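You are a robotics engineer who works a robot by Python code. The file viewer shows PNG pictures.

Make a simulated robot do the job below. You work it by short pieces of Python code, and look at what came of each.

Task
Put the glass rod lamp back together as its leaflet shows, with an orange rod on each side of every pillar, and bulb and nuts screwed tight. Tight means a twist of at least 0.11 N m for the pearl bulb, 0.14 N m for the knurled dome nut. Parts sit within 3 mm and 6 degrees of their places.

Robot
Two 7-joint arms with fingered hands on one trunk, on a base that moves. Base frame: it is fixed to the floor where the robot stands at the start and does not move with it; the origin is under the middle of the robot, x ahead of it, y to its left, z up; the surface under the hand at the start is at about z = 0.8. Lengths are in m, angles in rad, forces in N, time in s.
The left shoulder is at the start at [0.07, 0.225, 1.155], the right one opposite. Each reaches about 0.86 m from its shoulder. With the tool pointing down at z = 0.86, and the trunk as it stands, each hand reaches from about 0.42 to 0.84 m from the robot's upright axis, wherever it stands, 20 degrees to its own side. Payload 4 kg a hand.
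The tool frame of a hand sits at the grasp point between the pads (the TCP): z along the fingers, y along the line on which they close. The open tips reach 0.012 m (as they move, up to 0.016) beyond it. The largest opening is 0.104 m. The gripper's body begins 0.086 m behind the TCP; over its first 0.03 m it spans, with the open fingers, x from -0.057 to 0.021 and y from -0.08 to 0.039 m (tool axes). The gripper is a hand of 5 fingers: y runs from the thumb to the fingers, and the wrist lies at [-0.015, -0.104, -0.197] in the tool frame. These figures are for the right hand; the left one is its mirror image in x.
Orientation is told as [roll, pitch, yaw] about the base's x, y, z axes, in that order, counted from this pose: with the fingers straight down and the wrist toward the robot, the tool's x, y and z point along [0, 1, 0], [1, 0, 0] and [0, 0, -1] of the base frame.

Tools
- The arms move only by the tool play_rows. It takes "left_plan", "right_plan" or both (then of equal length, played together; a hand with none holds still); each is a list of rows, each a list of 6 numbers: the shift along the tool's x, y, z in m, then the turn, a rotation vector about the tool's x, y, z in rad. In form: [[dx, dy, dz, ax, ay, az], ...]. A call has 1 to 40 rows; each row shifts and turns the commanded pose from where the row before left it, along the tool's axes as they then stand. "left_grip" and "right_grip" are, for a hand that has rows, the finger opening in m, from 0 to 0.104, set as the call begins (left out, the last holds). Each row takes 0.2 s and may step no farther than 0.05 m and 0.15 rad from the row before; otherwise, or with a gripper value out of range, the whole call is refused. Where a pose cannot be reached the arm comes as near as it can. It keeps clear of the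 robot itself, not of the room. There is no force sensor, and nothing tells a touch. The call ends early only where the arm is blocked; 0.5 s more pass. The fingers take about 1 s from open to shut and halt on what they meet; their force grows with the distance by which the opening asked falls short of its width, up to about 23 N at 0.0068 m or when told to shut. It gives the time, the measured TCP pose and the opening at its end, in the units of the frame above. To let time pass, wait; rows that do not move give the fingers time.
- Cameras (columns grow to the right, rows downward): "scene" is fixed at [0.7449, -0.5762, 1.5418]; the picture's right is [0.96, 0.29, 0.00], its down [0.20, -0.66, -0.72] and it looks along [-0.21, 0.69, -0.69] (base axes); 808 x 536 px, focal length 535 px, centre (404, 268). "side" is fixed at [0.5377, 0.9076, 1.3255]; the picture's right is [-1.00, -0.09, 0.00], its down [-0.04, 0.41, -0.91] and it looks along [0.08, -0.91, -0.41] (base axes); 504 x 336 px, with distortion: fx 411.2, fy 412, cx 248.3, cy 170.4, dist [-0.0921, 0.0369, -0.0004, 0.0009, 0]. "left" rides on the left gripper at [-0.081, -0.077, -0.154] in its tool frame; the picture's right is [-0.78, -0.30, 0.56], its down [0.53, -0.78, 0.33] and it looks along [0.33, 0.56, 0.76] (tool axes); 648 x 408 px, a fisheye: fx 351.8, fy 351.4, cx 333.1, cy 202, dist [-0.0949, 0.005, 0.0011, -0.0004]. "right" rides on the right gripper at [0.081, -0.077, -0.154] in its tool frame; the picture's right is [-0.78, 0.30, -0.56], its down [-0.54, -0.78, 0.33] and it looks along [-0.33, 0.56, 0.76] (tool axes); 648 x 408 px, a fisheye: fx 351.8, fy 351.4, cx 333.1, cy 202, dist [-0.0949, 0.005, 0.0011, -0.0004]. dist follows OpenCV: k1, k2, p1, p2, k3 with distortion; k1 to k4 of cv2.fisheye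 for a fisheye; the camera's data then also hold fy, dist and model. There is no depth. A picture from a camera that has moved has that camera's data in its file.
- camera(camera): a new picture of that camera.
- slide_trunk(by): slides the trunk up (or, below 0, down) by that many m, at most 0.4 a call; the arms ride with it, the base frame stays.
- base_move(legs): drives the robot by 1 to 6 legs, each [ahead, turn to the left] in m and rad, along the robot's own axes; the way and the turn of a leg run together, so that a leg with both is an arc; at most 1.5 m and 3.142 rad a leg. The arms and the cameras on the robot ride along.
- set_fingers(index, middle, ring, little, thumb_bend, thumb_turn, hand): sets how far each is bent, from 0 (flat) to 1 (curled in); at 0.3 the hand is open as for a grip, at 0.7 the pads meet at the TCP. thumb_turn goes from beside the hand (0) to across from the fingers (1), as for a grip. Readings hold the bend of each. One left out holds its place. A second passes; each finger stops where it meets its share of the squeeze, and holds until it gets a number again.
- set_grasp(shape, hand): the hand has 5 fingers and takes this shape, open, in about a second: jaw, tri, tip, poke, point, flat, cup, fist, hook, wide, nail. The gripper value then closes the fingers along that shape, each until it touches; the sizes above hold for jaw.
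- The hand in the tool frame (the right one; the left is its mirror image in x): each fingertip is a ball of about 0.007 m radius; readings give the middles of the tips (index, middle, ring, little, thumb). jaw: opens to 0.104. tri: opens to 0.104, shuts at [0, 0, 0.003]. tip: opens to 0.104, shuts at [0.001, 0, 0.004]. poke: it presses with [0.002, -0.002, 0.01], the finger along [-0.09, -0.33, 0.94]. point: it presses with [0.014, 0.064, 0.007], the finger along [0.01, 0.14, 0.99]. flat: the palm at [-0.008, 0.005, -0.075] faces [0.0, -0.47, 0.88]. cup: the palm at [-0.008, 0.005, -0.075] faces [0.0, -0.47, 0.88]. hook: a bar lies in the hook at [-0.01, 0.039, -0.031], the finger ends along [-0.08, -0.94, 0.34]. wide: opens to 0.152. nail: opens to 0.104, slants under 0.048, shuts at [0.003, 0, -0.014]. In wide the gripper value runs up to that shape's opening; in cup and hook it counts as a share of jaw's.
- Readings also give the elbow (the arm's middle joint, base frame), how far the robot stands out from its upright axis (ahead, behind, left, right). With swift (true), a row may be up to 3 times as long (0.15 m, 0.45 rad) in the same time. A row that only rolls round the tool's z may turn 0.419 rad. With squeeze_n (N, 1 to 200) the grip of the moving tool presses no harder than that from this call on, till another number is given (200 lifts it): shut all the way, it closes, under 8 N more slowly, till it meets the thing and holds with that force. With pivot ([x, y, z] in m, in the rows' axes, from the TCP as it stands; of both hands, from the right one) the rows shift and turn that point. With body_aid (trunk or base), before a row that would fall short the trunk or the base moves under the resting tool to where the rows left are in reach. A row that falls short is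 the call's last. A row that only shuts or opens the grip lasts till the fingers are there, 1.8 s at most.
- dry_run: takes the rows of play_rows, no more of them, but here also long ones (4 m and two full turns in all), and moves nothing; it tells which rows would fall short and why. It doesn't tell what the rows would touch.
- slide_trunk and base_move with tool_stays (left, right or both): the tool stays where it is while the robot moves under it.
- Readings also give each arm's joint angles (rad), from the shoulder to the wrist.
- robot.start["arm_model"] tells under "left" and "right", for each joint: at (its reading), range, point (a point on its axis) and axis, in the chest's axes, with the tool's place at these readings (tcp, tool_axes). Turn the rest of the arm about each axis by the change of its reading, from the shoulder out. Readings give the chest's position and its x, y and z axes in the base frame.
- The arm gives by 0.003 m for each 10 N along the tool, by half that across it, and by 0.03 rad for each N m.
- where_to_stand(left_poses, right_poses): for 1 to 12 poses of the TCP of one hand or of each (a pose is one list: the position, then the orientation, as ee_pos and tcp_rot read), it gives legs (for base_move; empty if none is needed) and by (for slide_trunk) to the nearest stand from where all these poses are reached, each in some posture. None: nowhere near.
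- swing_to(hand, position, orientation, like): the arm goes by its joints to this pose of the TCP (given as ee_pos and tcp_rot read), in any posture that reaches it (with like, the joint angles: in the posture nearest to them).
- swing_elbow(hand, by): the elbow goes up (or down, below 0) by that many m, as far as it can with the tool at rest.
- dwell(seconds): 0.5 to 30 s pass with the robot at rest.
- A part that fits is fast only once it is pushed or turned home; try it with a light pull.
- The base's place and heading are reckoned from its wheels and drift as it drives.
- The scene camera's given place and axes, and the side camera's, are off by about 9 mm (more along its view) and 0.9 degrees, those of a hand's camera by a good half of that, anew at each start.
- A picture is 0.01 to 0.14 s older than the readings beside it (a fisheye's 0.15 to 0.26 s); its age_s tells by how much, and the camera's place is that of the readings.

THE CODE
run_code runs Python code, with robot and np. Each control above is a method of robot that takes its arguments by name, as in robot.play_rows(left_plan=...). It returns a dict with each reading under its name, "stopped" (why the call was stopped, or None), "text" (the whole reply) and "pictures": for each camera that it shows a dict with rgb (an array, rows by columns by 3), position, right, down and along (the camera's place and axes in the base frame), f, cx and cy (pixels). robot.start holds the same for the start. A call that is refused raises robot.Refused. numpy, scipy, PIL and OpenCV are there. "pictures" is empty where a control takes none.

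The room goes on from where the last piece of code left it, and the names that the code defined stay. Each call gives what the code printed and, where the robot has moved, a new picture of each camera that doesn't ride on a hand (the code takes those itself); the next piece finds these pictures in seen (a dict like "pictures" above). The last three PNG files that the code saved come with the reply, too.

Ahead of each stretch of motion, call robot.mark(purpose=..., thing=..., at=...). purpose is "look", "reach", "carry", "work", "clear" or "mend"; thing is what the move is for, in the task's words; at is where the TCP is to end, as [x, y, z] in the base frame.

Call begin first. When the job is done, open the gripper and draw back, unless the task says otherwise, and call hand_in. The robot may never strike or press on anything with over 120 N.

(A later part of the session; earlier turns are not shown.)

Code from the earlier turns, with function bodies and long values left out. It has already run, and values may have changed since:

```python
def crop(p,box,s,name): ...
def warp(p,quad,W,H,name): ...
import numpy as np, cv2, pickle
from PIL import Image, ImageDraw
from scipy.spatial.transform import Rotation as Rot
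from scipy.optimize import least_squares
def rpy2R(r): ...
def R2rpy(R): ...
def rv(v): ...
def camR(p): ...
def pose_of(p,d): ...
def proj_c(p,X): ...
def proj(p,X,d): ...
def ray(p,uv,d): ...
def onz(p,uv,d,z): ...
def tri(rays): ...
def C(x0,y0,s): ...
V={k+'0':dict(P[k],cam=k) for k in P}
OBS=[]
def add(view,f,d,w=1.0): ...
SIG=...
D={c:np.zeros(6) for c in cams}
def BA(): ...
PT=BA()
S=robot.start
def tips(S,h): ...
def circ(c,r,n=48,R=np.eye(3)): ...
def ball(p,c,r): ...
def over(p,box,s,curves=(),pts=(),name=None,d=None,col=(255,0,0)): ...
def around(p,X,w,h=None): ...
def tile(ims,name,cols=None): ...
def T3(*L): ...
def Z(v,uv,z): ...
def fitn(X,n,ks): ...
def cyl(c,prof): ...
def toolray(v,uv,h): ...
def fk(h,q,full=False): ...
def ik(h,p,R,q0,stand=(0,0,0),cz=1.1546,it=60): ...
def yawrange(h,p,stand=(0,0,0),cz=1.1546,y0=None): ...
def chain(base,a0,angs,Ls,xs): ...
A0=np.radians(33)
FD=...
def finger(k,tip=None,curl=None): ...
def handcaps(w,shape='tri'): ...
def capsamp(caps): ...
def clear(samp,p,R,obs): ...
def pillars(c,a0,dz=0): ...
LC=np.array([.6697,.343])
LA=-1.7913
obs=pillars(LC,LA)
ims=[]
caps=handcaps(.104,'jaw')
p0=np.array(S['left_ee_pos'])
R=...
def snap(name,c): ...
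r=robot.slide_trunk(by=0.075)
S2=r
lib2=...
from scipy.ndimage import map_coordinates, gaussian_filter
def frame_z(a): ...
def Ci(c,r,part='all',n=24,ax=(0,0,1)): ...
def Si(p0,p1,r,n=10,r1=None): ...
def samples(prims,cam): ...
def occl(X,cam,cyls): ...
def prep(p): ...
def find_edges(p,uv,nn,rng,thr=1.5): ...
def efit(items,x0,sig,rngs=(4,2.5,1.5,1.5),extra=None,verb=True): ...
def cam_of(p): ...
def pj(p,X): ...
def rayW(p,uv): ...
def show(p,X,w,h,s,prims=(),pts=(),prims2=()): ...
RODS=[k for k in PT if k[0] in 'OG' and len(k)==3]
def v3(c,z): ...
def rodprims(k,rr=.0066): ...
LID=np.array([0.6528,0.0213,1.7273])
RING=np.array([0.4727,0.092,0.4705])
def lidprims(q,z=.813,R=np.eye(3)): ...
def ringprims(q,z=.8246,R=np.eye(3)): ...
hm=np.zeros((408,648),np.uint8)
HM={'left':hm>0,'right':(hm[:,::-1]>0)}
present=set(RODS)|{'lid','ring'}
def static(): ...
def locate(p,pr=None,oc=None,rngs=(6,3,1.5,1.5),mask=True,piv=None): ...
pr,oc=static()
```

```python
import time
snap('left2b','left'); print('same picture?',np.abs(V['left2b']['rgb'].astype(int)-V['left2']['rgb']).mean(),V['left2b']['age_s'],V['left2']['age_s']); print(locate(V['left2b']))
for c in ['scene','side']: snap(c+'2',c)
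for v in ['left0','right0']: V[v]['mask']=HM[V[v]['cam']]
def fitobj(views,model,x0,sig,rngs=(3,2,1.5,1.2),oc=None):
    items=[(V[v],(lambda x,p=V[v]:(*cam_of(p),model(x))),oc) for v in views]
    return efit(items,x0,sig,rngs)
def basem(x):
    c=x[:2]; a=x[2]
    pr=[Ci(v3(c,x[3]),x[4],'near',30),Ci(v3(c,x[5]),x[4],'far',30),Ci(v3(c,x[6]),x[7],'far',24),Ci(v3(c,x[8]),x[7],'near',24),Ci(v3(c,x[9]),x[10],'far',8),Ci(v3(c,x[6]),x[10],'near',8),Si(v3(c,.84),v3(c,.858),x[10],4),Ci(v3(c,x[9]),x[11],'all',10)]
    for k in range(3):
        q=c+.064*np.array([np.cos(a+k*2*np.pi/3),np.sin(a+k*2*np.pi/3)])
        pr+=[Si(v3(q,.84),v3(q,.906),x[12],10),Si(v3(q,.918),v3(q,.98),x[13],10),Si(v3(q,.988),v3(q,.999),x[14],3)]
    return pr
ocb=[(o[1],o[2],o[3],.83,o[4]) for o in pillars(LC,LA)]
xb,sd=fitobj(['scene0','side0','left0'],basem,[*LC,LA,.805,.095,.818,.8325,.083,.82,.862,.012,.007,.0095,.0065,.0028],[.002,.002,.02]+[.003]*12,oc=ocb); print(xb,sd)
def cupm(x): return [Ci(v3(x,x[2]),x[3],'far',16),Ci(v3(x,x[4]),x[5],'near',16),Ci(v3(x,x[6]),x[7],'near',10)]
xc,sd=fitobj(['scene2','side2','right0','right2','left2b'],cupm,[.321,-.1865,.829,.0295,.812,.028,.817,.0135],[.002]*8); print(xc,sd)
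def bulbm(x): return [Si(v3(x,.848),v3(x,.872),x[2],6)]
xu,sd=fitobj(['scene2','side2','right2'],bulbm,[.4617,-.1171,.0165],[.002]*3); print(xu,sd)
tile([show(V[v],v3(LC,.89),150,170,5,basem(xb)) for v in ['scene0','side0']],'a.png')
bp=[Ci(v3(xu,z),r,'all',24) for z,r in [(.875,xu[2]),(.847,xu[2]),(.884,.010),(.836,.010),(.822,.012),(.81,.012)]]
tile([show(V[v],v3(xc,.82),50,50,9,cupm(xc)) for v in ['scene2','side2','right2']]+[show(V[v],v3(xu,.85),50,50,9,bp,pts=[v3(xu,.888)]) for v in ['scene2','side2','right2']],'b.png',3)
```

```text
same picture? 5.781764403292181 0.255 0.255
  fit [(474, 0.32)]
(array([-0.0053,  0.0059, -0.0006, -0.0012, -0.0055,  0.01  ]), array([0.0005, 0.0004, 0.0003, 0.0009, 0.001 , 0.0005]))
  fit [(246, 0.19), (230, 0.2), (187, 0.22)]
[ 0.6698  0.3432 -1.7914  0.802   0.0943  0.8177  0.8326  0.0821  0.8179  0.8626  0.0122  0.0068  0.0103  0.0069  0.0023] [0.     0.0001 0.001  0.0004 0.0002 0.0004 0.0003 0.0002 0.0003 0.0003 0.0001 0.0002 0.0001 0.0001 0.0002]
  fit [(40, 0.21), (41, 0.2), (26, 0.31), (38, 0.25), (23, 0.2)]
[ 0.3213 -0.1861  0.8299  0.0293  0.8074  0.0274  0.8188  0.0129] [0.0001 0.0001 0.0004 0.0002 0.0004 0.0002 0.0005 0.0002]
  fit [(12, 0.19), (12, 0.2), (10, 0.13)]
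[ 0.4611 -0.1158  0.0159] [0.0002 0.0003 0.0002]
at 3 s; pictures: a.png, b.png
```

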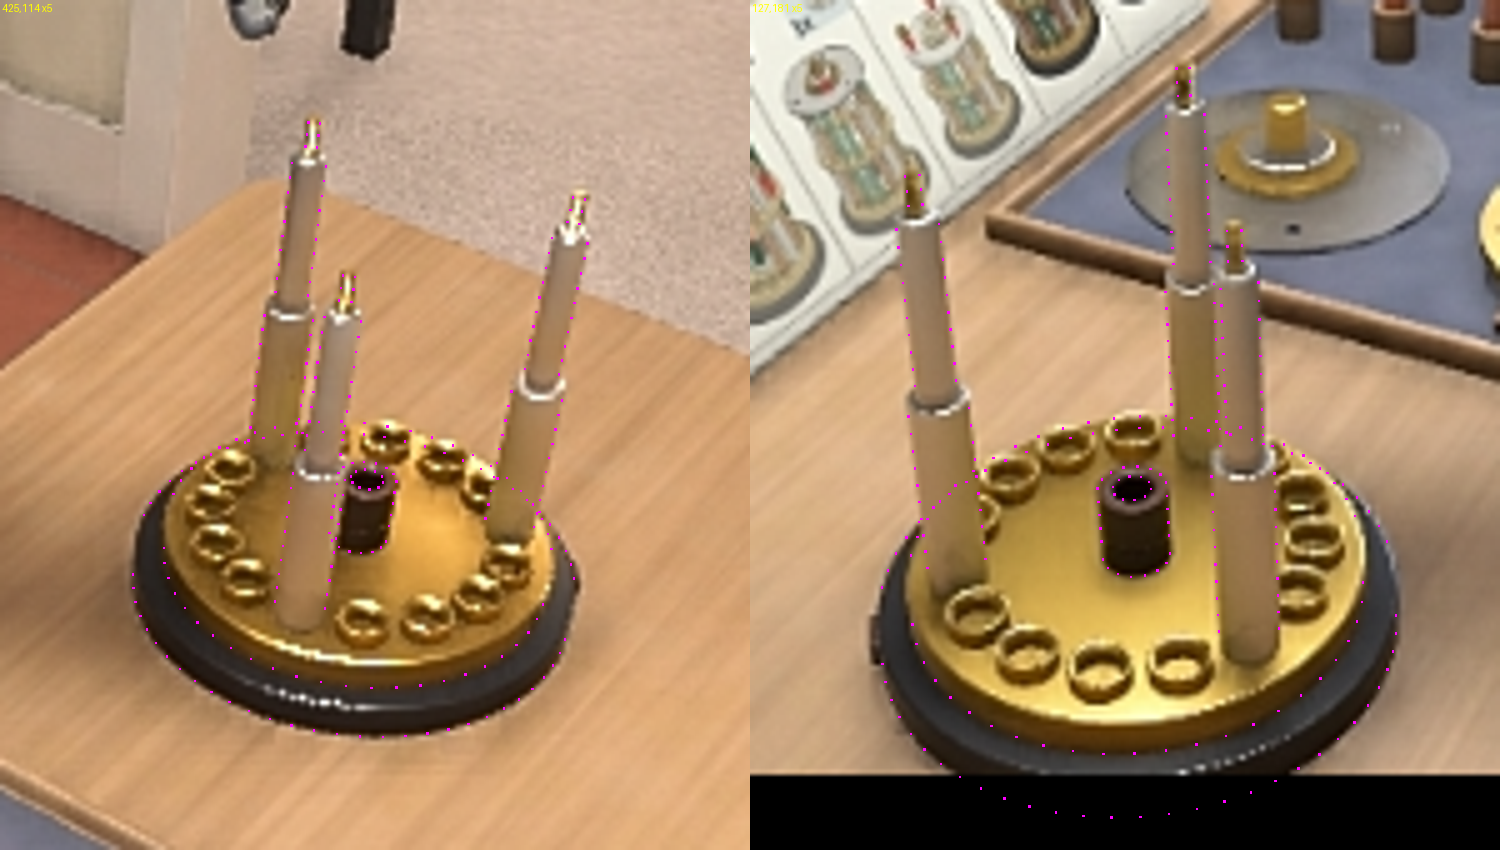

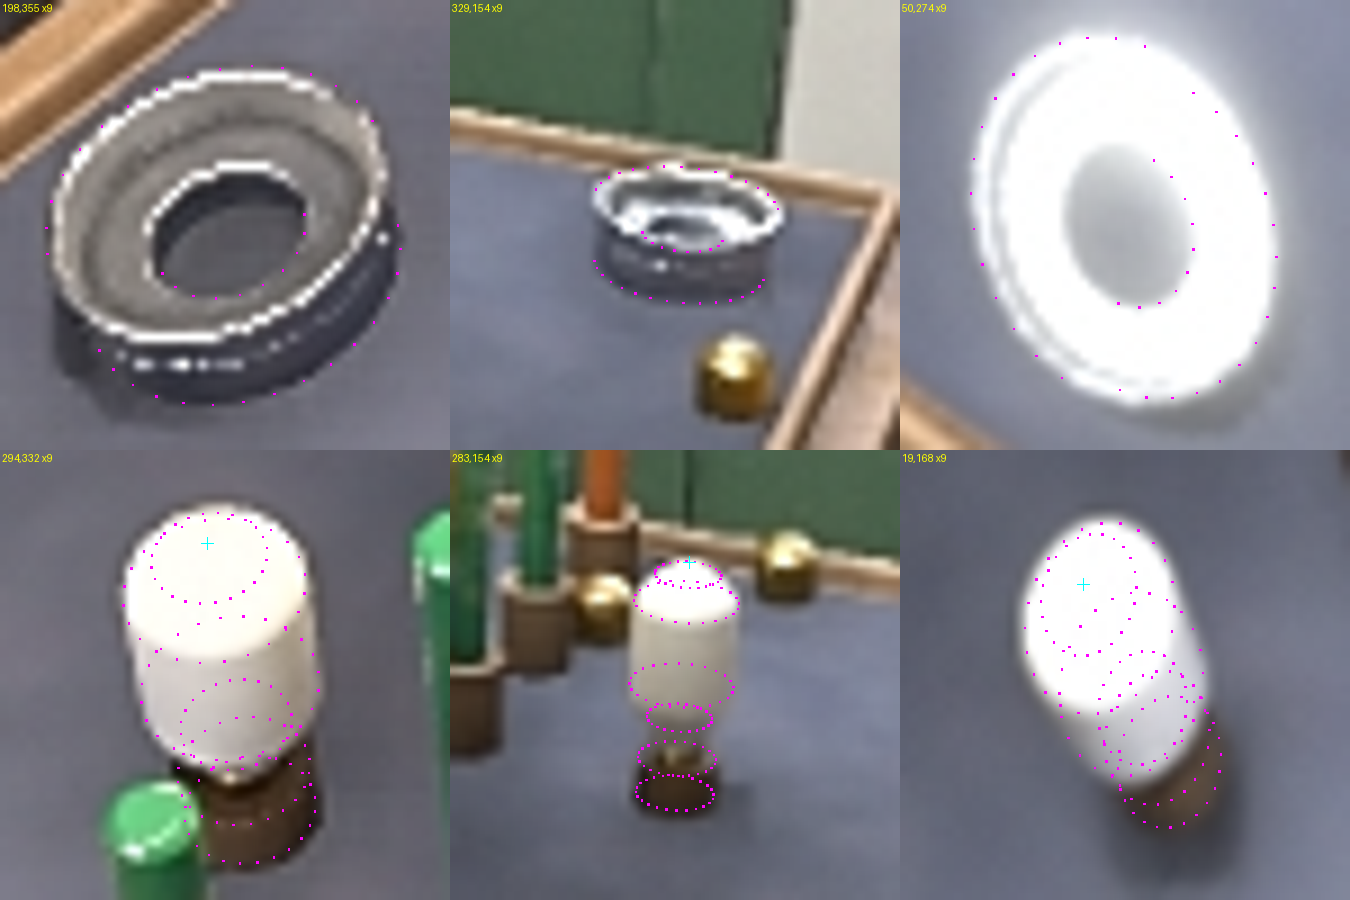

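```python
lib2=lib2.replace("    sd=np.sqrt(np.diag(np.linalg.inv(s.jac.T@s.jac)))*sig","    global LASTCOV\n    LASTCOV=np.linalg.inv(s.jac.T@s.jac)*np.outer(sig,sig); sd=np.sqrt(np.diag(LASTCOV))")
open('lib2.py','w').write(lib2); exec(lib2)
LC=xb[:2].copy(); LA=xb[2]; XB=xb.copy()
def lampprims():
    x=XB.copy(); x[:2]=LC; x[2]=LA; return basem(x)
def lampocc(): return [(o[1],o[2],o[3]+.0005,.83,o[4]) for o in pillars(LC,LA)]
def static():
    pr=lampprims(); oc=lampocc()
    for k in RODS:
        if k in present: pr+=rodprims(k); oc.append((*PT[k][:2],.0075,.81,.958))
        else: pr+=[Ci(v3(PT[k],.811),.0125,'near',6),Ci(v3(PT[k],.834),.0125,'far',6)]
    if 'lid' in present: pr+=lidprims(LID)
    if 'ring' in present: pr+=ringprims(RING)
    if 'cup' in present: pr+=cupm(xc)
    if 'bulb' in present: pr+=bulbm(xu)
    return pr,oc
present|={'cup','bulb'}
HE=dict(G=np.zeros(6),s=0.,G0=np.zeros(3),left=D['left'].copy(),right=D['right'].copy()); PIV=np.array([.55,.05,.9])
HE['G'][5]=.01
def toW(p,R=None,he=None):
    he=he or HE; Rg=rv(he['G'][3:]); pw=PIV+he['G'][:3]+(1+he['s'])*Rg@(np.array(p)-PIV)
    return pw if R is None else (pw,Rg@R)
def toRob(p,R=None):
    Rg=rv(HE['G'][3:]); pr=PIV+Rg.T@(np.array(p)-PIV-HE['G'][:3])/(1+HE['s'])
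    return pr if R is None else (pr,Rg.T@R)
def predcam(p,he=None):
    he=he or HE; c,R=pose_of(p,he[p['cam']])
    if p.get('pre'): Rz=rv([0,0,he['G0'][2]]); c=Rz@c+[*he['G0'][:2],0]; R=Rz@R
    return toW(c,R,he)
HV=[]
def locate(p,pr=None,oc=None,rngs=(5,3,1.5,1.5),use=True,sg=(.004,.008)):
    if pr is None: pr,oc=static()
    if 'mask' not in p: p['mask']=HM.get(p['cam'])
    c0,Rc=cam_of(p)
    fn=lambda x:(c0+x[:3],rv(x[3:6])@Rc,pr)
    x,sd=efit([(p,fn,oc)],np.zeros(6),[sg[0]]*3+[sg[1]]*3,rngs); p['W']=fn(x)[:2]; p['cov']=LASTCOV.copy()
    if use and not any(q is p for q in HV): HV.append(p)
    return x,sd
def handeye(verb=True):
    def un(x): return dict(G=x[:6],s=x[6],G0=x[7:10],left=x[10:16],right=x[16:22])
    Ls=[np.linalg.cholesky(np.linalg.inv(4*p['cov']+np.diag([.0008**2]*3+[.0015**2]*3))).T for p in HV]
    def res(x):
        he=un(x); r=[x[:6]/.02,[x[6]/.004],x[7:10]/[.004,.004,.015],x[10:16]/SIG['left'],x[16:22]/SIG['right'],[(toW([.55,.05,.8],None,he)[2]-.802)/.003]]
        for p,L_ in zip(HV,Ls):
            c,R=predcam(p,he); r.append(L_@np.r_[p['W'][0]-c,Rot.from_matrix(p['W'][1]@R.T).as_rotvec()])
        return np.concatenate(r)
    s=least_squares(res,np.r_[HE['G'],HE['s'],HE['G0'],HE['left'],HE['right']],x_scale=1e-3,loss='soft_l1'); HE.update(un(s.x))
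    sd=un(np.sqrt(np.diag(np.linalg.inv(s.jac.T@s.jac))))
    if verb:
        for k in ['G','s','left']: print(k,np.round(HE[k],4),'+-',np.round(sd[k],4))
        for p in HV[-6:]:
            c,R=predcam(p); print('  res',p['cam'],np.round(1000*np.r_[p['W'][0]-c,Rot.from_matrix(p['W'][1]@R.T).as_rotvec()],1))
for v in ['left0','right0']: V[v]['pre']=True
for v in ['left0','right0','left2b','right2']: print(v,*locate(V[v],rngs=(2,1.5,1.5)))
handeye()
def snap(name,c):
    p=dict(robot.camera(camera=c)['pictures'][c],cam=c); V[name]=p
    if c in('left','right'): p['W']=predcam(p)
    return p
def readpose(r,h='left'): return np.array(r[h+'_ee_pos']),rpy2R(r[h+'_tcp_rot'])
CMD={'left':(np.array([.6018,-.0658,1.2108]),rpy2R([0,0,-.466])),'right':(np.array([.3272,-.3895,1.1885]),rpy2R([0,0,-.466]))}
from scipy.interpolate import PchipInterpolator
def path(start,wps,v=.04,w=.13,ease=True,n=None,blend=.03):
    """poses (robot frame) along a corner-rounded polyline. wps: (p,R[,v])"""
    Ps=[start[0]]+[np.array(q[0],float) for q in wps]; Rs=[start[1]]+[q[1] for q in wps]; vs=[q[2] if len(q)>2 else v for q in wps]
    dense=[];cost=[]
    for i in range(len(wps)):
        dr=Rot.from_matrix(Rs[i+1]@Rs[i].T).as_rotvec(); dp=Ps[i+1]-Ps[i]; c=max(np.linalg.norm(dp)/vs[i],np.linalg.norm(dr)/w,1e-3); m=max(2,int(np.ceil(c*10)))
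        for t in np.arange(1,m+1)/m: dense.append((Ps[i]+t*dp,rv(t*dr)@Rs[i])); cost.append(c/m)
    dense=[start]+dense; s=np.r_[0,np.cumsum(cost)]; tot=s[-1]
    Pd=np.array([d[0] for d in dense]); from scipy.spatial.transform import Slerp
    sl=Slerp(s,Rot.from_matrix([d[1] for d in dense]))
    N=n or int(np.ceil(tot+(1 if ease and tot>2 else 0)-1e-6)); N=max(N,1)
    wt=np.ones(N)
    if ease and N>2: wt[0]=wt[-1]=.5
    ss=np.minimum(np.cumsum(wt)/wt.sum()*tot,tot); out=[]
    for k,t in enumerate(ss):
        hw=min(.8,t,tot-t); tt=np.linspace(t-hw,t+hw,9)
        out.append((np.array([np.interp(tt,s,Pd[:,j]).mean() for j in range(3)]),sl(t).as_matrix()))
    return out
def rows_of(start,poses):
    rows=[]; p,R=start
    for p2,R2 in poses:
        rows.append([float(a) for a in np.r_[R.T@(p2-p),Rot.from_matrix(R.T@R2).as_rotvec()]]); p,R=p2,R2
    return rows
LOG=[]; LAST=S2
def report(r,h='left'):
    p,R=readpose(r,h); e=np.r_[p-CMD[h][0],Rot.from_matrix(R@CMD[h][1].T).as_rotvec()]; LOG.append((h,e))
    print(f"t={r['clock']} stop={r['stopped']} {h} W={toW(p)} rpy={np.round(np.degrees(R2rpy(toW(p,R)[1])),1)} w={r[h+'_gripper_width']} err={np.round(e*1000,1)} q={r[h+'_joint angles']}")
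def go(wps,grip=None,sq=None,right=None,dry=False,tail=0,**kw):
    global LAST
    wr=[(*toRob(q[0],q[1]),*q[2:]) for q in wps]; poses=path(CMD['left'],wr,**kw); poses+=[poses[-1]]*tail
    a=dict(left_plan=rows_of(CMD['left'],poses))
    if right is not None:
        pr_=path(CMD['right'],[toRob(*q) for q in right],n=len(poses)); a['right_plan']=rows_of(CMD['right'],pr_)
    if dry: print(len(poses),'rows',robot.dry_run(**a)['text']); return poses
    if grip is not None: a['left_grip']=grip
    if sq is not None: a['squeeze_n']=sq
    r=robot.play_rows(**a); CMD['left']=poses[-1]
    if right is not None: CMD['right']=pr_[-1]
    LAST=r; report(r)
    if r['stopped']: print(r['text'])
    return r
def Ry(yaw,roll=0,pitch=0): return rpy2R([0,0,np.radians(yaw)])@rv([0,np.radians(roll),0])@rv([np.radians(pitch),0,0])
def nowW(): return toW(*CMD['left'])
Rc_=Ry(-55,8); pc=v3(xc,.825)
for yaw in (-35,-55,-75):
    Rc_=Ry(yaw,8); go([([.36,-.16,1.02],Rc_),(pc+[0,0,.06],Rc_),(pc,Rc_)],right=[([.17,-.57,1.12],Ry(-40))],dry=True)
```

```text
fit [(545, 0.36)]
left0 [-0.0033 -0.0012 -0.0031  0.0019 -0.0087  0.0012] [0.0004 0.0004 0.0002 0.0008 0.0009 0.0003]
  fit [(702, 0.29)]
right0 [-0.0021 -0.0011 -0.0025  0.0027 -0.0061  0.0013] [0.0003 0.0003 0.0002 0.0005 0.0007 0.0003]
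  fit [(536, 0.33)]
left2b [ 0.0001  0.0004 -0.0001 -0.0006 -0.0001 -0.0008] [0.0005 0.0004 0.0002 0.0008 0.0009 0.0004]
  fit [(463, 0.28)]
right2 [-0.0004  0.      0.0001 -0.0002 -0.0004  0.0001] [0.0005 0.0004 0.0004 0.0008 0.001  0.0005]
G [-0.0032  0.004  -0.0012 -0.0019 -0.0073  0.0109] +- [0.0033 0.0034 0.0032 0.0033 0.0036 0.0044]
s -0.0013 +- 0.0039
left [ 0.0027 -0.0005 -0.002   0.0015 -0.001   0.0041] +- [0.003  0.0025 0.0033 0.0038 0.0036 0.004 ]
  res left [-0.2 -1.3 -1.   3.  -2.3  0.5]
  res right [-0.2  0.4 -0.4 -0.1  1.1  0.2]
  res left [-0.2  0.9  1.  -1.1  1.2 -0.6]
  res right [-0.1 -0.6  0.1  0.4 -1.8  0.6]
15 rows every row is in reach
left fingertips at the last pose, as now bent (base frame): [[0.364, -0.226, 0.823], [0.375, -0.213, 0.824], [0.385, -0.201, 0.831], [0.39, -0.189, 0.852], [0.272, -0.154, 0.826]]
right fingertips at the last pose, as now bent (base frame): [[0.216, -0.604, 1.12], [0.205, -0.618, 1.119], [0.194, -0.63, 1.123], [0.183, -0.641, 1.142], [0.123, -0.532, 1.122]]
15 rows every row is in reach
left fingertips at the last pose, as now bent (base frame): [[0.348, -0.24, 0.823], [0.363, -0.231, 0.825], [0.377, -0.222, 0.831], [0.385, -0.213, 0.852], [0.287, -0.14, 0.826]]
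right fingertips at the last pose, as now bent (base frame): [[0.216, -0.604, 1.12], [0.205, -0.618, 1.119], [0.194, -0.63, 1.123], [0.183, -0.641, 1.142], [0.123, -0.532, 1.122]]
15 rows every row is in reach
left fingertips at the last pose, as now bent (base frame): [[0.329, -0.246, 0.823], [0.346, -0.243, 0.824], [0.362, -0.24, 0.831], [0.373, -0.234, 0.851], [0.306, -0.131, 0.825]]
right fingertips at the last pose, as now bent (base frame): [[0.216, -0.604, 1.12], [0.205, -0.618, 1.119], [0.194, -0.63, 1.123], [0.183, -0.641, 1.142], [0.123, -0.532, 1.122]]
at 3 s; pictures: scene, side
```

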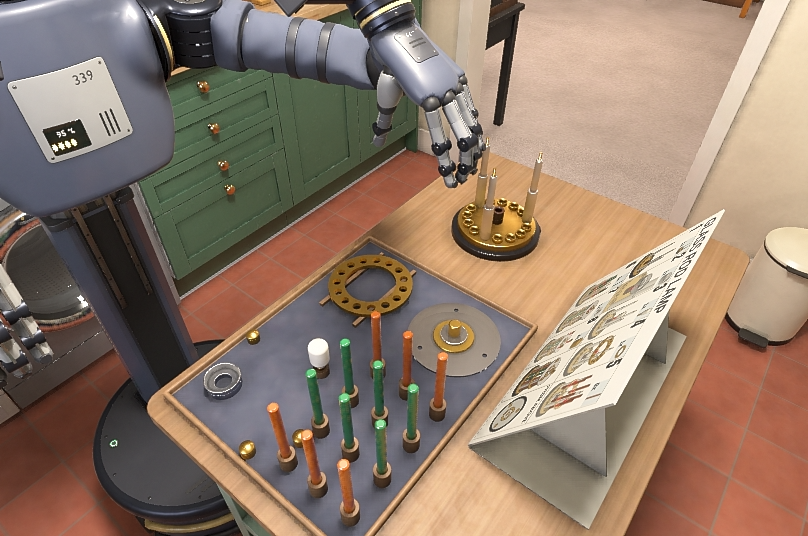

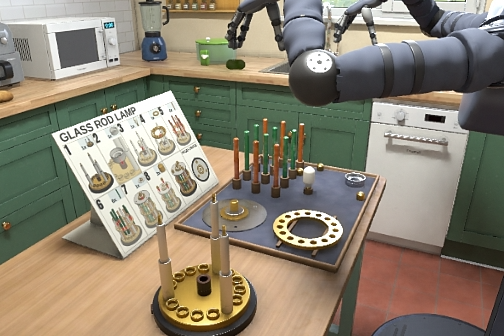

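```python
DM=dict(rr=.0066,rtop=.9555,hb=.809,hr=.0125,ht=.834,lidr=.0815,lidz=.813,lidb=.809,lr2=.036,lz2=.817,lh=.0035,ro=.080,rz=.8246,rb=.8176,ri=.048,rh=.0075)
def rodprims(k,c=None,m=None):
    m=m or DM; c=PT[k] if c is None else c
    return [Si(v3(c,.842),v3(c,.952),m['rr'],8),Ci(v3(c,m['rtop']),m['rr']*.97,'far',7),Ci(v3(c,m['hb']),m['hr'],'near',6)]
def lidprims(q,z=None,R=np.eye(3),m=None):
    m=m or DM; c=v3(q,m['lidz'] if z is None else z); ax=R[:,2]
    return [Ci(c,m['lidr'],'far',30,ax),Ci(c+(m['lidb']-m['lidz'])*ax,m['lidr'],'near',30,ax),Ci(c+(m['lz2']-m['lidz'])*ax,m['lr2'],'all',24,ax)]+[Ci(c+R@[.064*np.cos(q[2]+k*2*np.pi/3),.064*np.sin(q[2]+k*2*np.pi/3),0],m['lh'],'all',8,ax) for k in range(3)]
def ringprims(q,z=None,R=np.eye(3),m=None):
    m=m or DM; c=v3(q,m['rz'] if z is None else z); ax=R[:,2]
    return [Ci(c,m['ro'],'far',24,ax),Ci(c+(m['rb']-m['rz'])*ax,m['ro'],'near',24,ax),Ci(c,m['ri'],'near',16,ax)]+[Ci(c+R@[.064*np.cos(q[2]+k*2*np.pi/15),.064*np.sin(q[2]+k*2*np.pi/15),0],m['rh'],'near',6,ax) for k in range(15)]
for v in ['left0','right0']:
    p=V[v]; Wk=p.pop('W'); a=np.array([np.linalg.norm(proj(p,PT[o[1]],D[p['cam']])[0]-o[2]) for o in OBS if o[0]==v]); p['W']=Wk
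    b=np.array([np.linalg.norm(pj(p,PT[o[1]])[0]-o[2]) for o in OBS if o[0]==v]); print(v,'point residual BA',a.mean(),'edge pose',b.mean(), pose_of(p,D[p['cam']])[0], p['W'][0])
```

```text
left0 point residual BA 0.2022127396790907 edge pose 0.7084288702182988 [0.4878 0.1263 1.2886] [0.4845 0.1252 1.2855]
right0 point residual BA 0.16471785142033057 edge pose 0.534233159502531 [ 0.3924 -0.1174  1.2646] [ 0.3903 -0.1185  1.2621]
at 3 s; pictures: none, as the robot has not moved
```

```python
def edgeBA(views,rngs=(2,1.5,1.2),fixed=('scene0',)):
    global LID,RING,XB,LC,LA,xc,xu
    dk=list(DM); 
    x=np.r_[[DM[k] for k in dk],np.concatenate([PT[k][:2] for k in RODS]),LID,RING,LC,LA,XB[3:],xc,xu]; x0=x.copy(); n=len(x)
    sig=np.full(n,.002)
    def un(x):
        m=dict(zip(dk,x)); i=len(dk); rc={k:x[i+2*j:i+2*j+2] for j,k in enumerate(RODS)}; i+=24
        return m,rc,x[i:i+3],x[i+3:i+6],x[i+6:i+21],x[i+21:i+29],x[i+29:i+32]
    def model(x):
        m,rc,lid,ring,b,c_,u_=un(x); pr=basem(b)
        for k in RODS: pr+=rodprims(k,rc[k],m)
        return pr+lidprims(lid,m=m)+ringprims(ring,m=m)+cupm(c_)+bulbm(u_)
    oc=static()[1]; cams_={v:cam_of(V[v]) for v in views}
    for rng in rngs:
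        pr=model(x); prs=[model(x+1e-5*np.eye(n)[j]) for j in range(n)]; Js=[];rs=[]
        for vi,v in enumerate(views):
            p=V[v]; c,R=cams_[v]; X,T=samples(pr,c); uv=proj_c(p,(X-c)@R); t=proj_c(p,(X+1e-4*T-c)@R)-uv; t/=np.linalg.norm(t,axis=1)[:,None]; nn=np.c_[t[:,1],-t[:,0]]
            off,ok,st=find_edges(p,uv,nn,rng); ok&=~occl(X,c,oc)
            J=np.zeros((len(X),n+6*len(views)))
            for j in range(n): J[:,j]=((proj_c(p,(samples(prs[j],c)[0]-c)@R)-uv)*nn).sum(1)/1e-5
            for j in range(6):
                e=1e-5*np.eye(6)[j]; J[:,n+6*vi+j]=((proj_c(p,(X-c-e[:3])@(rv(e[3:])@R))-uv)*nn).sum(1)/1e-5
            Js.append(J[ok]); rs.append(off[ok])
        J=np.vstack(Js); r=np.concatenate(rs); dx=np.zeros(J.shape[1])
        pri=np.r_[1/sig**2,np.concatenate([np.full(6,1e14 if v in fixed else 1/.004**2) for v in views])]
        for it in range(8):
            w=1/(1+((r-J@dx)/.35)**2)/.4**2
            dx=np.linalg.solve(J.T@(w[:,None]*J)+np.diag(pri),J.T@(w*r)+np.r_[(x0-x)/sig**2,np.zeros(6*len(views))])
        x=x+dx[:n]
        for vi,v in enumerate(views):
            c,R=cams_[v]; d=dx[n+6*vi:n+6*vi+6]; cams_[v]=(c+d[:3],rv(d[3:])@R)
        print(rng,len(r),np.median(np.abs(r-J@dx)))
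    return un(x),cams_
for v in ['left0','right0']: V[v].pop('W')
t0=time.time(); (m_,rc_,lid_,ring_,b_,c_,u_),cams_=edgeBA(['scene0','side0','left0','right0','left2b','right2'],rngs=(2,1.5,1.5,1.2)); print(time.time()-t0)
print({k:round(v,4) for k,v in m_.items()}); print(lid_,ring_,b_,c_,u_); print(np.array([rc_[k]-PT[k][:2] for k in RODS]).T*1000)
for v in cams_:
    c,R=cam_of(V[v]); print(v,1000*(cams_[v][0]-c),1000*Rot.from_matrix(cams_[v][1]@R.T).as_rotvec())
```

```text
2 4024 0.2092408096650169
1.5 3996 0.19949721094529582
1.5 3996 0.20053651017802432
1.2 3909 0.19306732811329158
14.564116477966309
{'rr': np.float64(0.0064), 'rtop': np.float64(0.9581), 'hb': np.float64(0.8083), 'hr': np.float64(0.0122), 'ht': np.float64(0.834), 'lidr': np.float64(0.0826), 'lidz': np.float64(0.8121), 'lidb': np.float64(0.8129), 'lr2': np.float64(0.0359), 'lz2': np.float64(0.8163), 'lh': np.float64(0.0034), 'ro': np.float64(0.0808), 'rz': np.float64(0.824), 'rb': np.float64(0.8245), 'ri': np.float64(0.0483), 'rh': np.float64(0.0068)}
[0.6529 0.0209 1.7278] [0.4727 0.0917 0.4707] [ 0.6699  0.3427 -1.791   0.8024  0.0944  0.8182  0.833   0.082   0.8182  0.8628  0.0121  0.0069  0.0103  0.0069  0.0021] [ 0.3207 -0.1862  0.8293  0.0297  0.8077  0.028   0.8192  0.0133] [ 0.4611 -0.1156  0.016 ]
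[[-0.2255  0.1513  0.0763 -0.1188  0.0576  0.0526 -0.0355  0.0862  0.0846 -0.1314  0.0983  0.3436]
 [-0.3011 -0.6231 -0.6664 -0.2226 -0.5944 -1.1934 -0.2327 -0.3631 -0.5541 -0.5171 -1.2053 -0.8055]]
scene0 [-0.  0. -0.] [ 0.  0. -0.]
side0 [-0.9285  0.2271 -0.7082] [-1.3029 -3.0364 -0.3762]
left0 [-2.283  -1.2318 -1.7075] [ 1.4257 -5.8214  0.3454]
right0 [-0.8862 -0.1153  0.1599] [-0.2483 -2.0843 -0.2877]
left2b [ 1.9034 -0.9885  1.984 ] [ 1.175   3.9506 -1.0665]
right2 [1.9652 1.3901 4.9306] [-3.942   7.0616 -1.8546]
at 3 s; pictures: none, as the robot has not moved
```

```python
DM.update(m_); LID=lid_.copy(); RING=ring_.copy(); XB=b_.copy(); LC=b_[:2].copy(); LA=b_[2]; xc=c_.copy(); xu=u_.copy()
for k in RODS: PT[k][:2]=rc_[k]
FIX={'scene':cams_['scene0'],'side':cams_['side0']}
for v in V:
    if V[v]['cam'] in FIX: V[v]['W']=FIX[V[v]['cam']]
for v in ['left0','right0','left2b','right2']:
    V[v]['W']=cams_[v]; locate(V[v],rngs=(1.5,1.2)); V[v]['cov']*=3
def snap(name,c):
    p=dict(robot.camera(camera=c)['pictures'][c],cam=c); V[name]=p
    p['W']=FIX[c] if c in FIX else predcam(p)
    return p
handeye()
Rc_=Ry(-55,8); pc=v3(xc,.825)
robot.mark(purpose='reach',thing='reflector cup',at=[float(a) for a in toRob(pc)])
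r=robot.set_grasp(shape='tip',hand='left'); print(r['left_fingertips'],r['left_bend'],r['left_gripper_width'])
r=go([([.36,-.16,1.03],Rc_),(pc+[0,0,.05],Rc_)],right=[([.17,-.57,1.12],Ry(-40))],grip=.078)
print(r['left_fingertips'],r['left_bend'])
time.sleep(.4)
def snapall(n): return [snap(c+n,c) for c in ['left','scene','side']]
snapall('3'); crop(V['left3'],(0,0,648,408),2,'a.png')
```

```text
fit [(538, 0.17)]
  fit [(692, 0.16)]
  fit [(528, 0.27)]
  fit [(456, 0.22)]
G [-0.0027  0.0037 -0.0002 -0.0021 -0.003   0.0102] +- [0.0034 0.0035 0.0029 0.0038 0.0038 0.0046]
s -0.0009 +- 0.0037
left [ 0.003  -0.0008 -0.0025  0.0012 -0.0012  0.0048] +- [0.0031 0.0026 0.0032 0.004  0.0038 0.0043]
  res left [-1.2 -1.2 -1.4  2.2 -4.3  0.3]
  res right [-0.1  0.1 -0.9  0.5  0.9  0.2]
  res left [-0.1  0.5  1.2 -0.3  1.  -0.5]
  res right [ 0.2 -0.3  1.4 -0.2 -0.3  0.8]
[[0.0, 0.0581, 0.0033], [0.0092, -0.0042, -0.0466], [0.0254, -0.0074, -0.0515], [0.0361, -0.009, -0.0574], [0.0004, -0.0589, 0.0023]] [0.31, 0.92, 0.93, 0.93, 0.3, 0.97] 0.1033
t=7.3 stop=None left W=[ 0.3182 -0.1879  0.8759] rpy=[  8.   -0.1 -55.1] w=0.0767 err=[-2.5 -1.7  0.9 -1.4 -0.5 -0.9] q=[1.005, 0.34, -1.653, 2.182, 0.325, -1.602, 1.243]
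[[-0.0003, 0.0445, 0.0043], [0.0086, -0.0039, -0.0482], [0.0249, -0.0072, -0.0552], [0.0361, -0.0083, -0.0621], [-0.0002, -0.0471, 0.0033]] [0.4, 0.93, 0.95, 0.96, 0.4, 0.99]
at 7 s; pictures: scene, side, a.png
```

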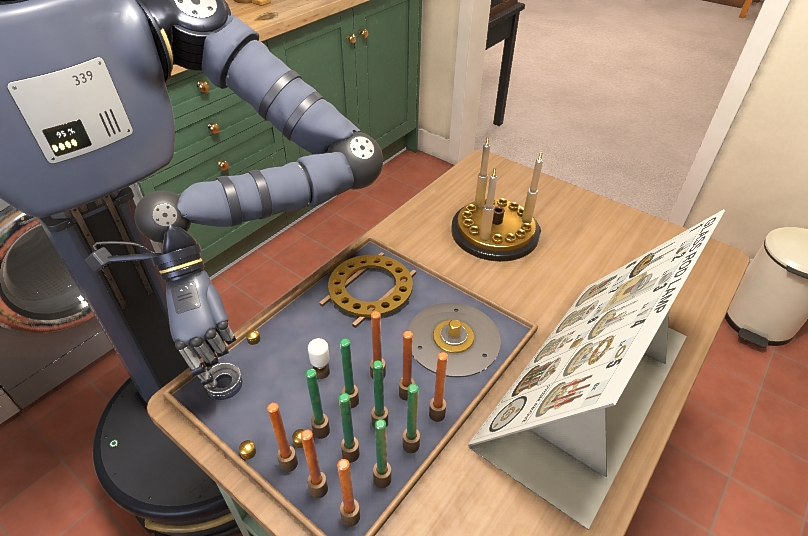

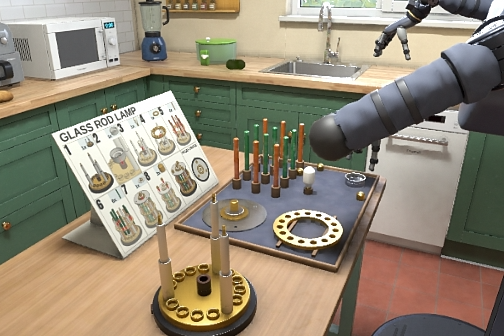

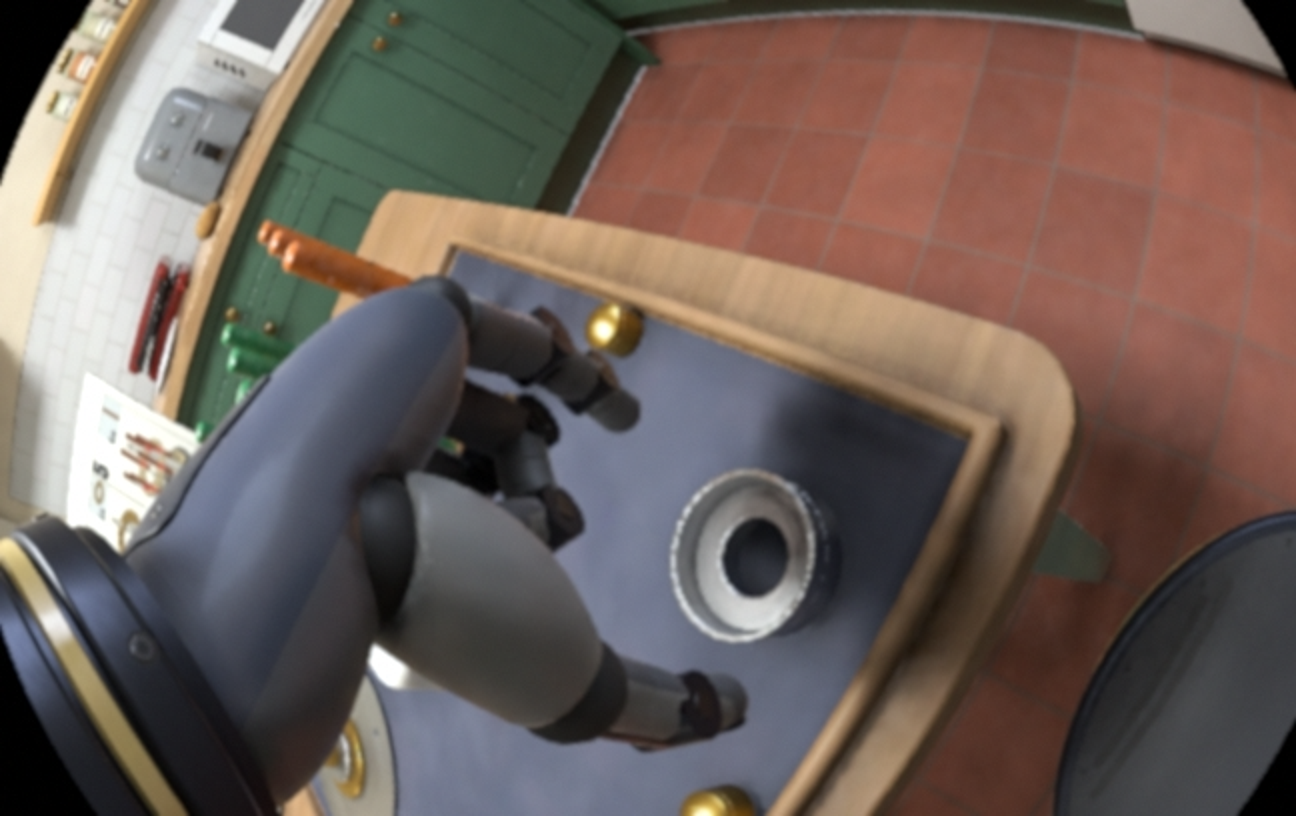

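```python
def sph(p,c,r,n=20):
    return Ci(c,r,'all',n,ax=cam_of(p)[0]-np.array(c))
def tipsW(r=None,pose=None):
    r=r or LAST; p,R=pose or toW(*readpose(r)); return p+np.array(r['left_fingertips'])@R.T
NUT={'1':np.array([.3201,-.0884]),'2':np.array([.4154,-.2797]),'3':np.array([.4811,-.2394])}
def nutm(c,z=.808,ax=np.array([0,0,1.])): 
    c=v3(c,z); return [Ci(c,.011,'near',10,ax),Si(c+.002*ax,c+.011*ax,.011,3)]
p=V['left3']; pr,oc=static(); T=tipsW()
pr2=[Ci(v3(xc,xc[2]),xc[3],'all',40),Ci(v3(xc,xc[6]),xc[7],'all',20)]+nutm(NUT['1'])+nutm(NUT['2'])
show(p,(280,255),330,310,4,pr+pr2,prims2=[sph(p,t,.007) for t in T]).save('a.png')
p=V['scene3']; show(p,v3(xc,.87),130,130,7,pr2,prims2=[sph(p,t,.007) for t in T]).save('b.png')
print(LAST['left_elbow'],LAST['chest position'])
print(robot.dry_run(left_plan=[[0,0,0,0,0,0]])['text']); print(CMD['left'][0]+np.array(LAST['left_fingertips'])@CMD['left'][1].T)
```

```text
[0.4424, 0.1318, 1.0587] [0.0009, -0.0001, 1.229]
every row is in reach
left fingertips at the last pose, as now bent (base frame): [[0.345, -0.225, 0.871], [0.319, -0.184, 0.924], [0.33, -0.173, 0.934], [0.338, -0.167, 0.942], [0.293, -0.149, 0.873]]
[[ 0.3461 -0.2242  0.8709]
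 [ 0.3202 -0.1835  0.9243]
 [ 0.3308 -0.1723  0.9335]
 [ 0.3386 -0.1657  0.9419]
 [ 0.2943 -0.1487  0.8722]]
at 7 s; pictures: scene, side, a.png, b.png
```

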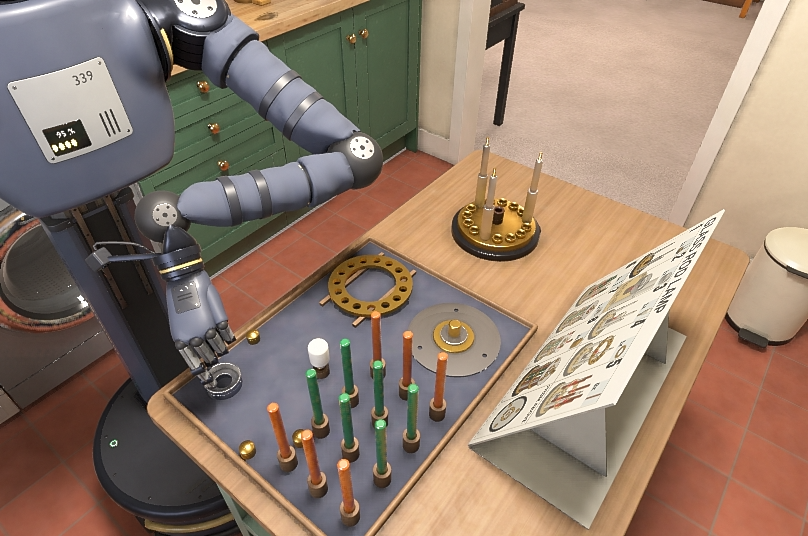

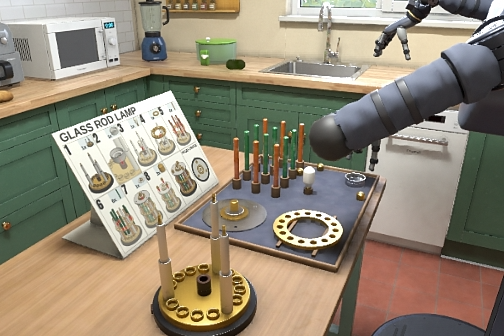

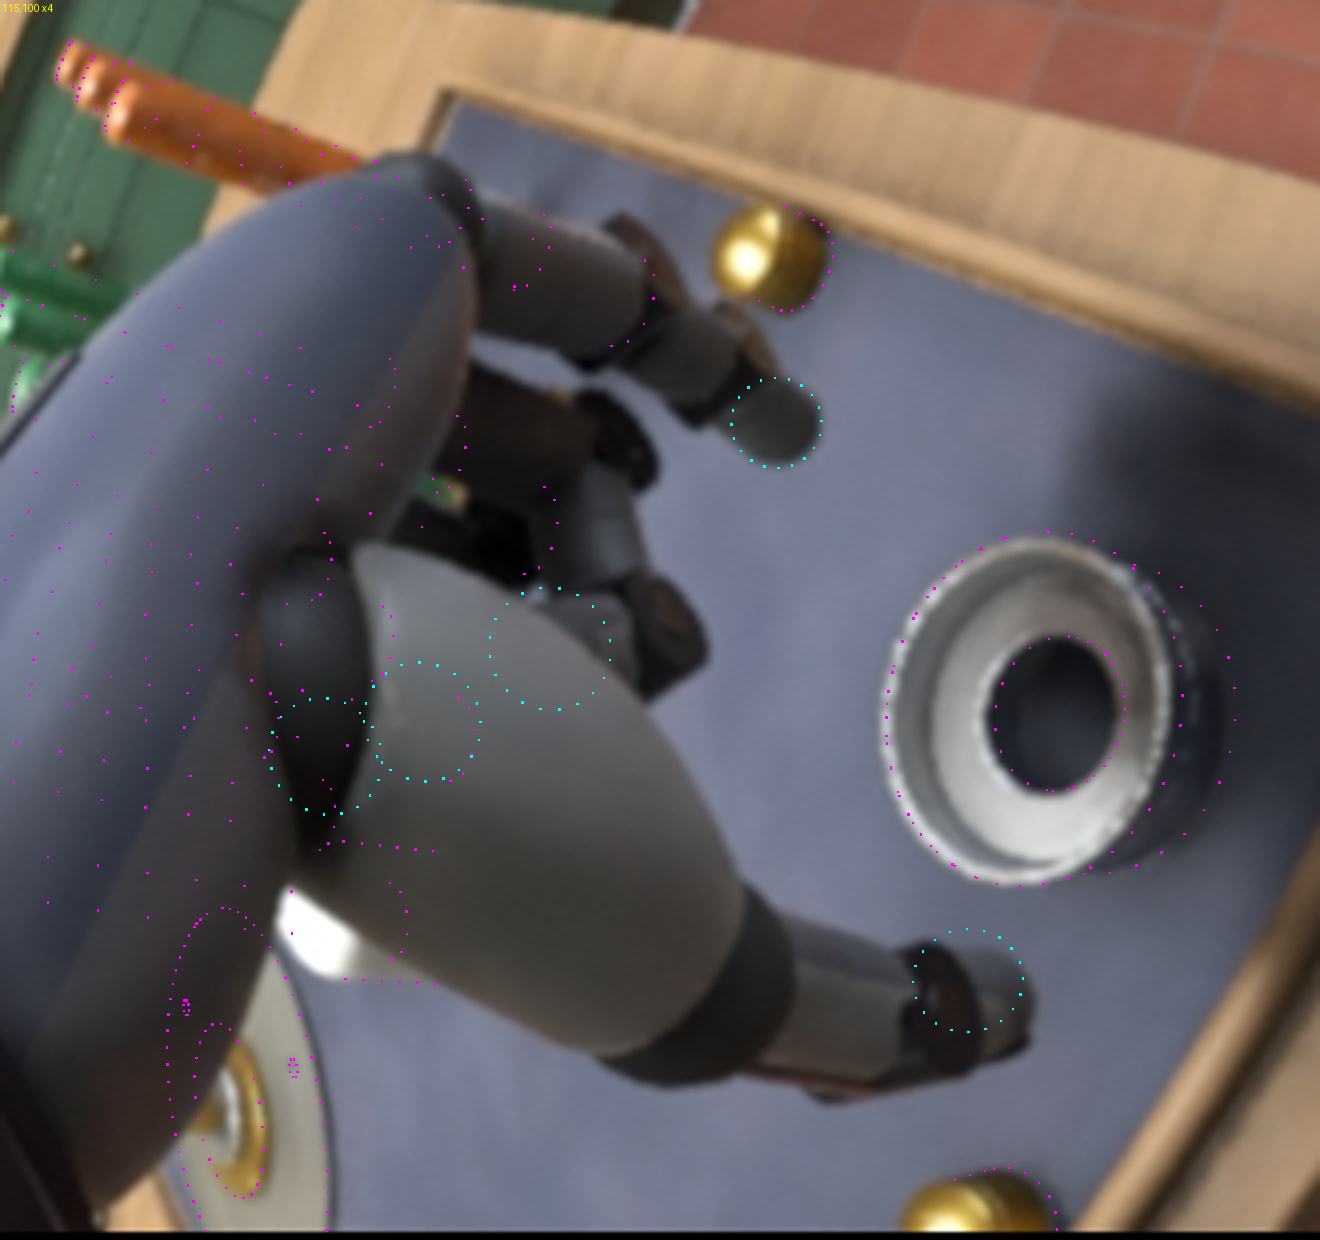

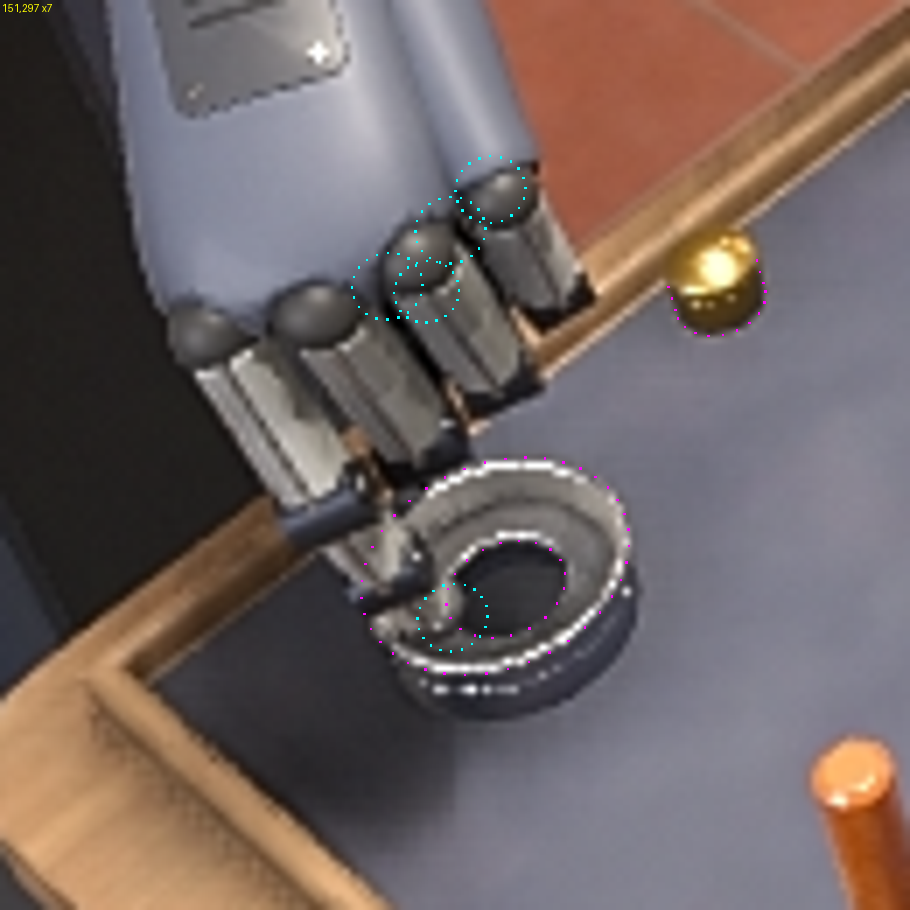

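```python
r=robot.dry_run(left_plan=[[0,0,0,0,0,0]]); print({k:v for k,v in r.items() if k!='pictures'})
def hubs(r,h='left'):
    q=r[h+'_joint angles']; P_,RR,pts,axs=fk(h,q,True); Rch=np.array(r['chest axes']).T; p,R=readpose(r,h)
    wr=p+R@[.015 if h=='left' else -.015,-.104,-.197]
    return (toW(r[h+'_elbow']),Rch@axs[3]),(toW(wr),Rch@axs[5])
ims=[]
for v,r_,h,j in [('scene3',LAST,'left',0),('scene3',LAST,'left',1),('side2',S2,'left',0),('scene0',S,'right',1)]:
    c,a=hubs(r_,h)[j]; p=V[v]
    if a@(cam_of(p)[0]-c)<0: a=-a
    ims.append(show(p,c,70,70,9,[Ci(c+a*d,.02,'all',24,a) for d in (.04,)],pts=[c+a*d for d in (0,.02,.03,.04,.05)]))
tile(ims,'a.png',2)
```

```text
{'stopped': None, 'text': 'every row is in reach\nleft fingertips at the last pose, as now bent (base frame): [[0.345, -0.225, 0.871], [0.319, -0.184, 0.924], [0.33, -0.173, 0.934], [0.338, -0.167, 0.942], [0.293, -0.149, 0.873]]', 'every row is in reach': '', 'left fingertips at the last pose, as now bent (base frame)': [[0.345, -0.225, 0.871], [0.319, -0.184, 0.924], [0.33, -0.173, 0.934], [0.338, -0.167, 0.942], [0.293, -0.149, 0.873]]}
at 7 s; pictures: scene, side, a.png
```

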